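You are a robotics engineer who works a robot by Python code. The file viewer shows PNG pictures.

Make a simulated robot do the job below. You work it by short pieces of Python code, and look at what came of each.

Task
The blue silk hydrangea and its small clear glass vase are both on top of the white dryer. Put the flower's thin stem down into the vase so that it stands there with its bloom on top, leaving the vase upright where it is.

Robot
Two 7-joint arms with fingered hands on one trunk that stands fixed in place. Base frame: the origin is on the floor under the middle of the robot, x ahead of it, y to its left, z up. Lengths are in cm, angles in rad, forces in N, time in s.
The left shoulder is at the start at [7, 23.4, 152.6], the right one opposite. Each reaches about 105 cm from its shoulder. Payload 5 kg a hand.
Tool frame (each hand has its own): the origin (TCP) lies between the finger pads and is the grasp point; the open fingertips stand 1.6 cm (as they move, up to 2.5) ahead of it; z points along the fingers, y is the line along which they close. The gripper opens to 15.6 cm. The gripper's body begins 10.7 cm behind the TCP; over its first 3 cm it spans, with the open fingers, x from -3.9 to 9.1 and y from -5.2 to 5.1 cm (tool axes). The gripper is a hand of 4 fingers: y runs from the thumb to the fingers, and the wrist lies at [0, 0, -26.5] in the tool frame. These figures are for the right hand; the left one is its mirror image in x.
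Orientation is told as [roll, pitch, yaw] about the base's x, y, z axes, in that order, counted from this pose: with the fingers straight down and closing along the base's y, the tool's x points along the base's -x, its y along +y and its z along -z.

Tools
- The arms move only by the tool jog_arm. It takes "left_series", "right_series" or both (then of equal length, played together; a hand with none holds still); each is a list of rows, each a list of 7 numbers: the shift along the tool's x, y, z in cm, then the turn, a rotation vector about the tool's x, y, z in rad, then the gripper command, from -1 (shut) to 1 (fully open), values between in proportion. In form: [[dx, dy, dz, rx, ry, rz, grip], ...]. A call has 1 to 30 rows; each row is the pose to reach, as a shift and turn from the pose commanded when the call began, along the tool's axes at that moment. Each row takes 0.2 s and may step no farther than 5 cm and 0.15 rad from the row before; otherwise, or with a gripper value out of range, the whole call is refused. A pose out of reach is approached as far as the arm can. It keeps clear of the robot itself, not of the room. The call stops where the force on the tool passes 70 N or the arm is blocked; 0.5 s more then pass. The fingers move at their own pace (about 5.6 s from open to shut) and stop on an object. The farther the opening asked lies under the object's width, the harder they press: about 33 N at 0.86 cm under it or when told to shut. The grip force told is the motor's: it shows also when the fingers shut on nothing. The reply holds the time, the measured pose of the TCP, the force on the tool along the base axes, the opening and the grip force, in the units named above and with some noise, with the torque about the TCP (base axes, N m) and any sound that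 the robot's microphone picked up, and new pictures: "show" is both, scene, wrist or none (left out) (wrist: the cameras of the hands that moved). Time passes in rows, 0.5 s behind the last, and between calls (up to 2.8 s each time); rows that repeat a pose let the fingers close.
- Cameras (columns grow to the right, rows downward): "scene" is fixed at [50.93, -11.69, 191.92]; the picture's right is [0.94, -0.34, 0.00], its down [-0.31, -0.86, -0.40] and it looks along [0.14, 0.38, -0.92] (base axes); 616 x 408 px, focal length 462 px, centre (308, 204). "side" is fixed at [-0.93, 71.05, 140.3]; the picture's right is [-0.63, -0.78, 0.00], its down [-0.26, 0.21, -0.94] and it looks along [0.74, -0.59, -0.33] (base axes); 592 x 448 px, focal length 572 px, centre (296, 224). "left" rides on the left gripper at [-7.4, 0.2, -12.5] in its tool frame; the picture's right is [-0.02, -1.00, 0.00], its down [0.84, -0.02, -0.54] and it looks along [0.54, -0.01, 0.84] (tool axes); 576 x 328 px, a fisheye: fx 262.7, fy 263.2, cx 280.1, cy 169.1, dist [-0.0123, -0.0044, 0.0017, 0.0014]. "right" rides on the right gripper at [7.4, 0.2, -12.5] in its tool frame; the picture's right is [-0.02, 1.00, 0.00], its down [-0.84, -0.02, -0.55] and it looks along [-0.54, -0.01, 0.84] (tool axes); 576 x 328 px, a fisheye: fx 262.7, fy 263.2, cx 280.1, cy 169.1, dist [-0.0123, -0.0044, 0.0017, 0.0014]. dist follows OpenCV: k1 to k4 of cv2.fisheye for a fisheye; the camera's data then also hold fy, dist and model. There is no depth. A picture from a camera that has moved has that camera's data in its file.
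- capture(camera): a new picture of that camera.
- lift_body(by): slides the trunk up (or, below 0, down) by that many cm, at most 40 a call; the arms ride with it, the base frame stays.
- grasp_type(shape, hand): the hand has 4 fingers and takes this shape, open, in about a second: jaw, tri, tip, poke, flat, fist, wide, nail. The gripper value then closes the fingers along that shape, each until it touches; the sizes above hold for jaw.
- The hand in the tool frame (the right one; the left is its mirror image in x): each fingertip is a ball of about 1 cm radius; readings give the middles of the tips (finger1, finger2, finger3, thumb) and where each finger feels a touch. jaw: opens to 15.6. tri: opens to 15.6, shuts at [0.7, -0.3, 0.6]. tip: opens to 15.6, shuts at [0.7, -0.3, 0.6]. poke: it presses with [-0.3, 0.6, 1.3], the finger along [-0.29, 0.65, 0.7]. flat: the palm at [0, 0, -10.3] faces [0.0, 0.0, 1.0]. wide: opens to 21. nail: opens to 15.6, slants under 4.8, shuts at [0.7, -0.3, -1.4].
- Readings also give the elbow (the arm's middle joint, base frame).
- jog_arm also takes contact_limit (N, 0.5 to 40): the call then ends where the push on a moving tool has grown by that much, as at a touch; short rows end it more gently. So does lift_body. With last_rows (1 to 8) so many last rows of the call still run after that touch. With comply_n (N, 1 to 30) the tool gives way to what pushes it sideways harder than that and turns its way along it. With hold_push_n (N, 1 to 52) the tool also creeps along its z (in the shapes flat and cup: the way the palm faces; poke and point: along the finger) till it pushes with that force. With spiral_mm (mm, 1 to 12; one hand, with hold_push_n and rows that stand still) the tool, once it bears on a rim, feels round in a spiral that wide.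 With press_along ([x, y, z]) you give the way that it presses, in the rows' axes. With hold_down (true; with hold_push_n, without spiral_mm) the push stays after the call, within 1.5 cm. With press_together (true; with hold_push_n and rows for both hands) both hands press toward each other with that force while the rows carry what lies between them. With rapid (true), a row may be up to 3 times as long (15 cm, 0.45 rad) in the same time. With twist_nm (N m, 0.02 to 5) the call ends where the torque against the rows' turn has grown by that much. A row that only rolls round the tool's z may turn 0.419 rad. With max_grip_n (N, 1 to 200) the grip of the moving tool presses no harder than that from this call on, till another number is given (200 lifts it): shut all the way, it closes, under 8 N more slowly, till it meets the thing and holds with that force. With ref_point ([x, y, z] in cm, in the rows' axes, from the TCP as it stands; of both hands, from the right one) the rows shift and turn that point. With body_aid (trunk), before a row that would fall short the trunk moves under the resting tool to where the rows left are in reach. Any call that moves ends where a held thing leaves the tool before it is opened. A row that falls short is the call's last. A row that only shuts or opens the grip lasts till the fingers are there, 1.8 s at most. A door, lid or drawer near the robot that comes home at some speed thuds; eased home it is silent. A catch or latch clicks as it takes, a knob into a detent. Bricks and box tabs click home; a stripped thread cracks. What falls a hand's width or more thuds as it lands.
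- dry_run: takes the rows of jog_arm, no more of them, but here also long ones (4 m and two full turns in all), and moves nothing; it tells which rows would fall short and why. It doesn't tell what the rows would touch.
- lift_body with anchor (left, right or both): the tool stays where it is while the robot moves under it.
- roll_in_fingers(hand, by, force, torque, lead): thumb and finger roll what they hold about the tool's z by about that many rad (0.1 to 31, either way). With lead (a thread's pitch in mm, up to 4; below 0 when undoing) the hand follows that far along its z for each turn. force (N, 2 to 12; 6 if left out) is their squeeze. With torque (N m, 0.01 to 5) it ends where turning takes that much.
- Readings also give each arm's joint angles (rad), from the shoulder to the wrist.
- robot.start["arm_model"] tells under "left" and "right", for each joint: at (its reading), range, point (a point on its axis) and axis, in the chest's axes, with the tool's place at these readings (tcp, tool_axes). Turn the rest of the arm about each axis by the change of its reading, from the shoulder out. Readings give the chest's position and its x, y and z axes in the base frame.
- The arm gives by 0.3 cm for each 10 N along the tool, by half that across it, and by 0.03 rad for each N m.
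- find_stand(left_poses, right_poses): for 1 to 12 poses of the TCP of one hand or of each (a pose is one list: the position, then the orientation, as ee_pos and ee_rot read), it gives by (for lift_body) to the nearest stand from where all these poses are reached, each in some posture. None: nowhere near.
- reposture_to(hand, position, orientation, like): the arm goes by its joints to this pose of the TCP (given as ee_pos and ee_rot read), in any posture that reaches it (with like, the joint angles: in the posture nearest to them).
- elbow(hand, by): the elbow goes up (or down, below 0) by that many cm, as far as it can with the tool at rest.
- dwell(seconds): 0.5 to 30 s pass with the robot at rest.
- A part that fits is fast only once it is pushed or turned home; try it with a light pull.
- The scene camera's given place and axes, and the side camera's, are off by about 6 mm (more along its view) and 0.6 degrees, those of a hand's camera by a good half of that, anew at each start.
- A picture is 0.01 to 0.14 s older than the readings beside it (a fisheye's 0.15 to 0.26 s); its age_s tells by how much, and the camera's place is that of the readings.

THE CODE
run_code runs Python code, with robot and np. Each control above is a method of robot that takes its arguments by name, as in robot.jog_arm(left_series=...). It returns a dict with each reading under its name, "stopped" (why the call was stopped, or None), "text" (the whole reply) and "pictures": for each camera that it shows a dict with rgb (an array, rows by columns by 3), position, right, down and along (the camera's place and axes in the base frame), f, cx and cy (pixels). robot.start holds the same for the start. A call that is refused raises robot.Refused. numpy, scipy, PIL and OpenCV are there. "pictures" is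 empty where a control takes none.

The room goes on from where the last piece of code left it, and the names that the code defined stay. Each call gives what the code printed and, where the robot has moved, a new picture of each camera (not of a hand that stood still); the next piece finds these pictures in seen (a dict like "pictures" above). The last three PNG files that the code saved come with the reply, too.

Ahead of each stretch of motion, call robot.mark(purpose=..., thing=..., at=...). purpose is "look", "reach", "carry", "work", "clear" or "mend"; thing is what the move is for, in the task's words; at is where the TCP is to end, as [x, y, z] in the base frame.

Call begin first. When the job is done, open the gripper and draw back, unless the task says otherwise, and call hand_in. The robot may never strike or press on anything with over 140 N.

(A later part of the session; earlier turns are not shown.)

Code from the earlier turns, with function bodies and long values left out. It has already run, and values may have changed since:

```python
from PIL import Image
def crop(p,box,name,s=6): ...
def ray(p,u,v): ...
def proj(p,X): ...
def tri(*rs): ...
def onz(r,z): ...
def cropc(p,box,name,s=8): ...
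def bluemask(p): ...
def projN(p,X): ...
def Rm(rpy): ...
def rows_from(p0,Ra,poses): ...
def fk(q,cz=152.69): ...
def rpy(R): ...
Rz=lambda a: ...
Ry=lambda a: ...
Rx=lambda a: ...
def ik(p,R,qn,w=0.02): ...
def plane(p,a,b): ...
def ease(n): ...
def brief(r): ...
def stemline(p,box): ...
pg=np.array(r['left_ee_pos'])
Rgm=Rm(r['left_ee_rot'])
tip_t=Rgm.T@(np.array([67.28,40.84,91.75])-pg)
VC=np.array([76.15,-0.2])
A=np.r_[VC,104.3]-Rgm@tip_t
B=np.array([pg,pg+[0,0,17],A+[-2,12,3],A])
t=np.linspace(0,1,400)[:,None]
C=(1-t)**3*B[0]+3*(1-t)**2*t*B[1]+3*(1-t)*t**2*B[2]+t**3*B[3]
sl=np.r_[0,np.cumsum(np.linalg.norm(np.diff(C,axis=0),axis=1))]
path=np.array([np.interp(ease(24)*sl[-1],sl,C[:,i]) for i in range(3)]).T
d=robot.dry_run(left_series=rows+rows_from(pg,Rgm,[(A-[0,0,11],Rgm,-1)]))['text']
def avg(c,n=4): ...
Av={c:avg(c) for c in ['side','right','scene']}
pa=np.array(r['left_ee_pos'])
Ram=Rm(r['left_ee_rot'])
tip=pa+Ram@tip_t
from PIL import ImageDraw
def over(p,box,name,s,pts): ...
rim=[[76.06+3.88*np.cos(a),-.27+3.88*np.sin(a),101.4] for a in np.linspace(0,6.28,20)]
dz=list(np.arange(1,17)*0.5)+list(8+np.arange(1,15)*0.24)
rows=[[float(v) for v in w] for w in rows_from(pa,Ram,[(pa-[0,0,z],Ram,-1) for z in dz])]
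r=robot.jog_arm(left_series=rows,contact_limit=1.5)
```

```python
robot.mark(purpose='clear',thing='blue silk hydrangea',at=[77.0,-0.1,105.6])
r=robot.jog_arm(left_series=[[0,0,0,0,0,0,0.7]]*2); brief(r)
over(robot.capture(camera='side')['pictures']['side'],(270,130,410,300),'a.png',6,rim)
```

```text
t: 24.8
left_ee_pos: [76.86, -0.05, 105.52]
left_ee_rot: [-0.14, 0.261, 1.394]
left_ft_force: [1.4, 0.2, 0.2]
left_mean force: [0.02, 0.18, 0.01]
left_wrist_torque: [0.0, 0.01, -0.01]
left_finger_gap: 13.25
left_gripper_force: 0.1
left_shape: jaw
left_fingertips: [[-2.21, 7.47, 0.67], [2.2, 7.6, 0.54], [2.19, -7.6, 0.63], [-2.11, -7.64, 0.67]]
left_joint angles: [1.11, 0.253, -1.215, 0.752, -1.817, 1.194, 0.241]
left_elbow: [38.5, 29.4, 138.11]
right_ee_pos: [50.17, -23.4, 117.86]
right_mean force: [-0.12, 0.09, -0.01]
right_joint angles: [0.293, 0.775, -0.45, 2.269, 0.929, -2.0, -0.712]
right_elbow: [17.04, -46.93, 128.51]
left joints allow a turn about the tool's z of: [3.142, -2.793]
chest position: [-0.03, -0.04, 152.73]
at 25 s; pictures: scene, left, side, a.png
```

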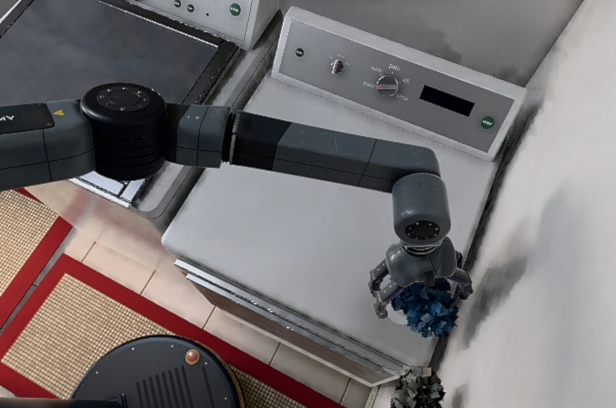

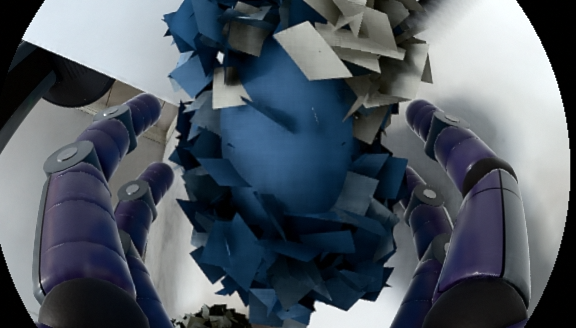

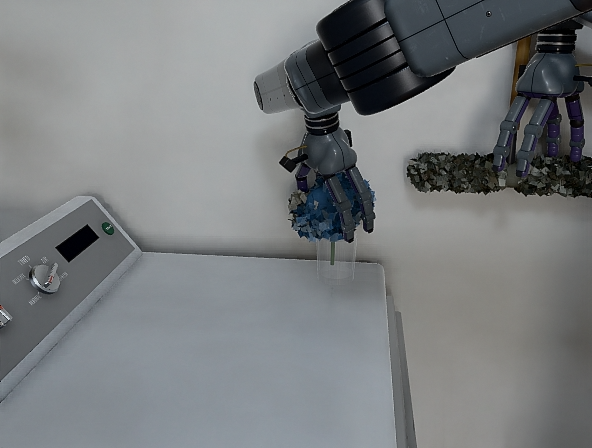

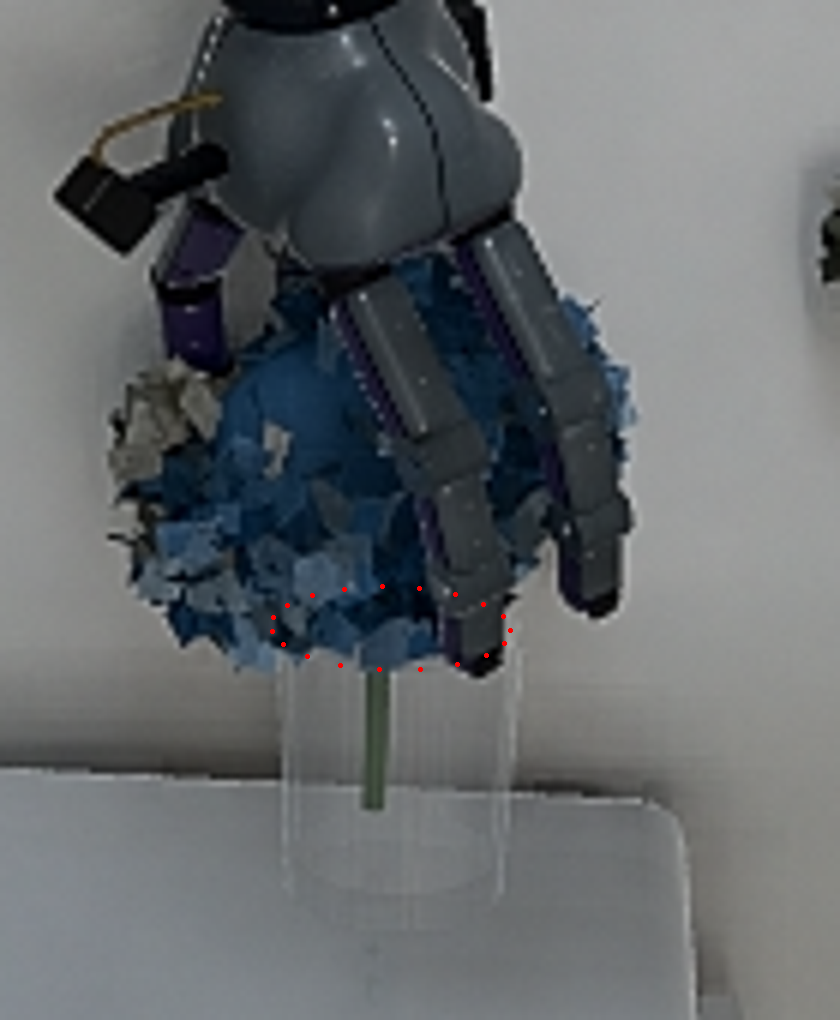

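```python
pc=np.array(r['left_ee_pos']);Rc=Rm(r['left_ee_rot'])
rows=[[0,float(6*max(0,(s-.55)/.45)**2),float(-22*s),0,0,0,float(min(1,0.7+0.08*(i+1)))] for i,s in enumerate(ease(13))]
d=robot.dry_run(left_series=rows)['text']; print(d)
if d.startswith('every row'):
    robot.mark(purpose='clear',thing='blue silk hydrangea',at=[float(v) for v in pc+Rc@rows[-1][:3]])
    r=robot.jog_arm(left_series=rows); brief(r)
    Fv={c:avg(c) for c in ['side','scene']}
    over(Fv['side'],(270,130,410,300),'a.png',6,rim)
    over(Fv['scene'],(360,230,480,370),'b.png',6,rim)
```

```text
every row is in reach
left fingertips at the last pose, as now bent (base frame): [[61.9, 9.9, 123.7], [61.1, 5.8, 124.8], [76.0, 3.7, 126.8], [76.8, 7.9, 125.7]]
t: 27.7
left_ee_pos: [68.67, 7.01, 125.84]
left_ee_rot: [-0.143, 0.262, 1.396]
left_ft_force: [-1.0, -0.3, 1.1]
left_wrist_torque: [0.0, 0.02, 0.03]
left_finger_gap: 15.42
left_gripper_force: 0.1
left_shape: jaw
left_fingertips: [[-2.2, 8.71, 0.56], [2.24, 8.8, 0.58], [2.2, -8.81, 0.61], [-2.19, -8.68, 0.59]]
left_joint angles: [1.232, 0.658, -1.134, 1.396, -1.714, 1.487, 0.504]
left_elbow: [35.33, 42.6, 144.08]
right_ee_pos: [50.15, -23.41, 117.87]
right_joint angles: [0.293, 0.775, -0.45, 2.269, 0.929, -2.0, -0.712]
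right_elbow: [17.04, -46.93, 128.51]
left joints allow a turn about the tool's z of: [3.491, -2.443]
the right forearm leant on something, up to 6 N
chest position: [-0.05, -0.05, 152.73]
at 28 s; pictures: scene, left, side, a.png, b.png
```

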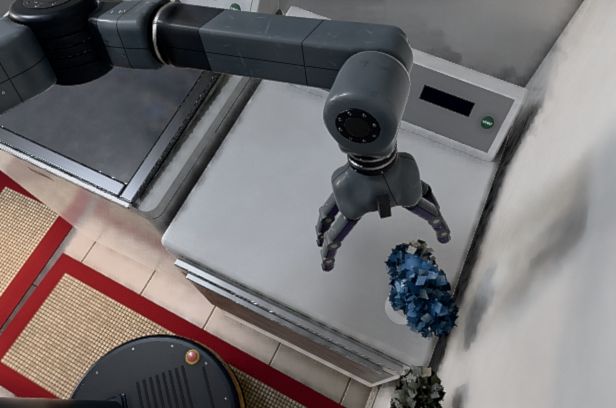

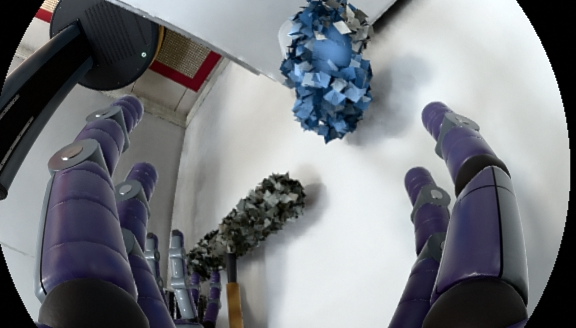

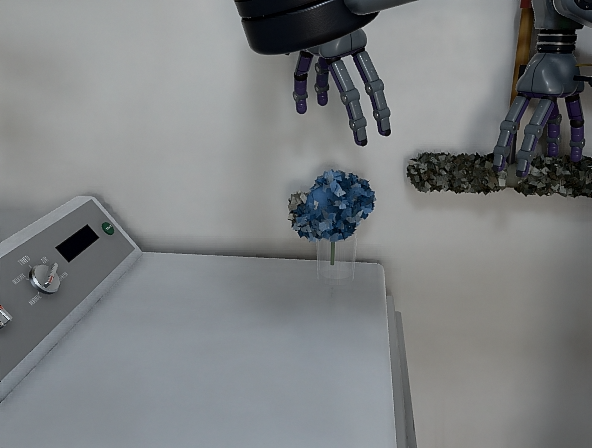

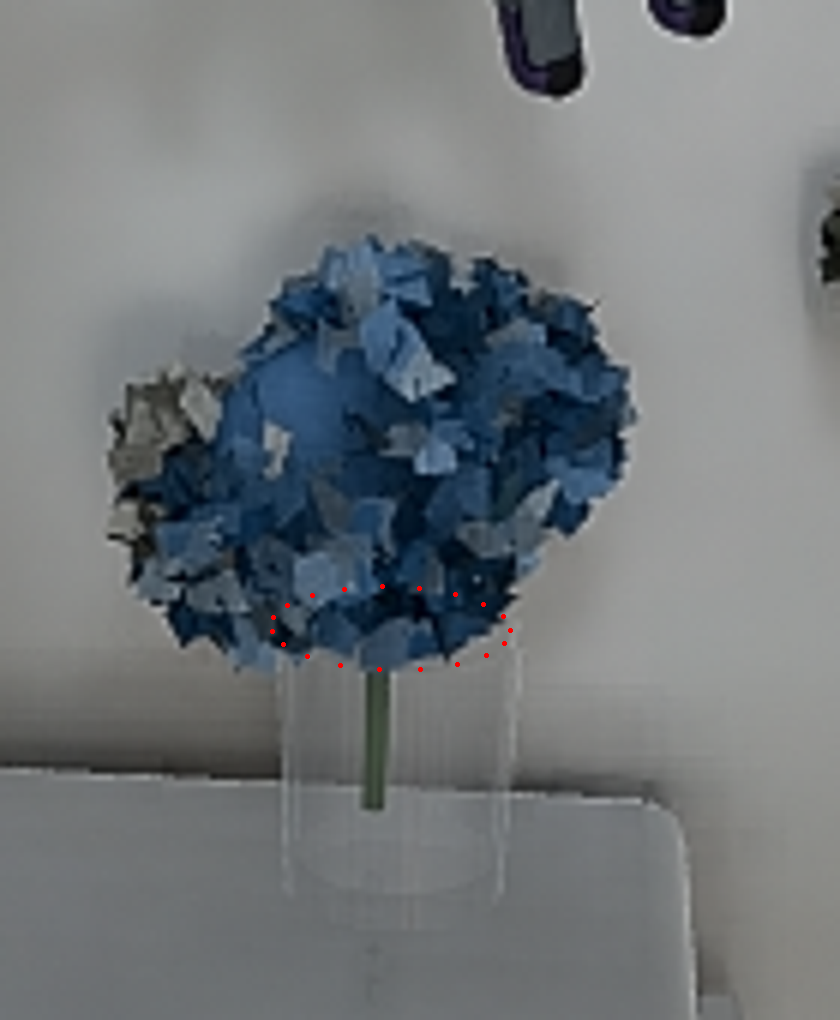

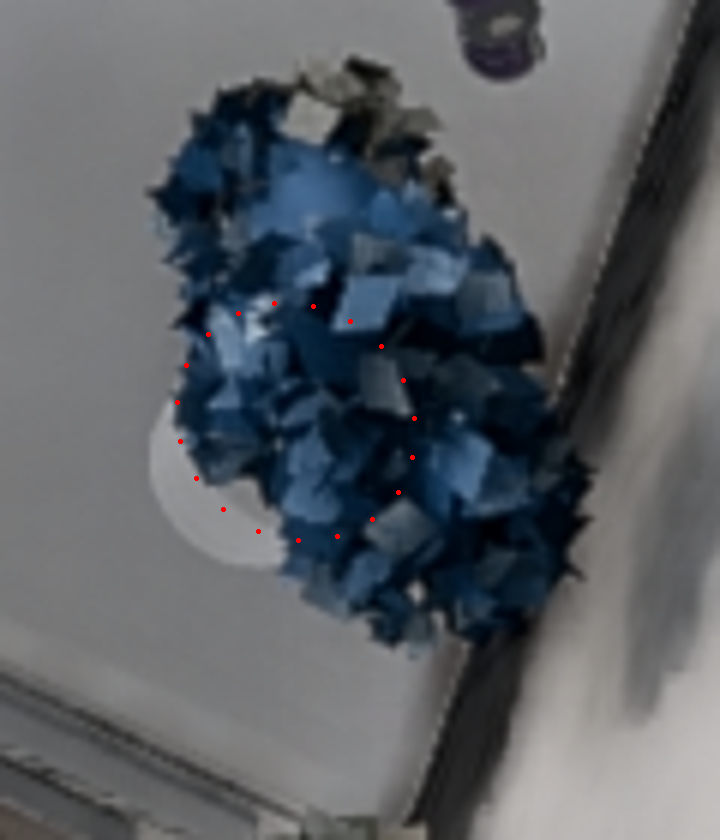

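Request:
hand_in()

```text
Handed in.
```

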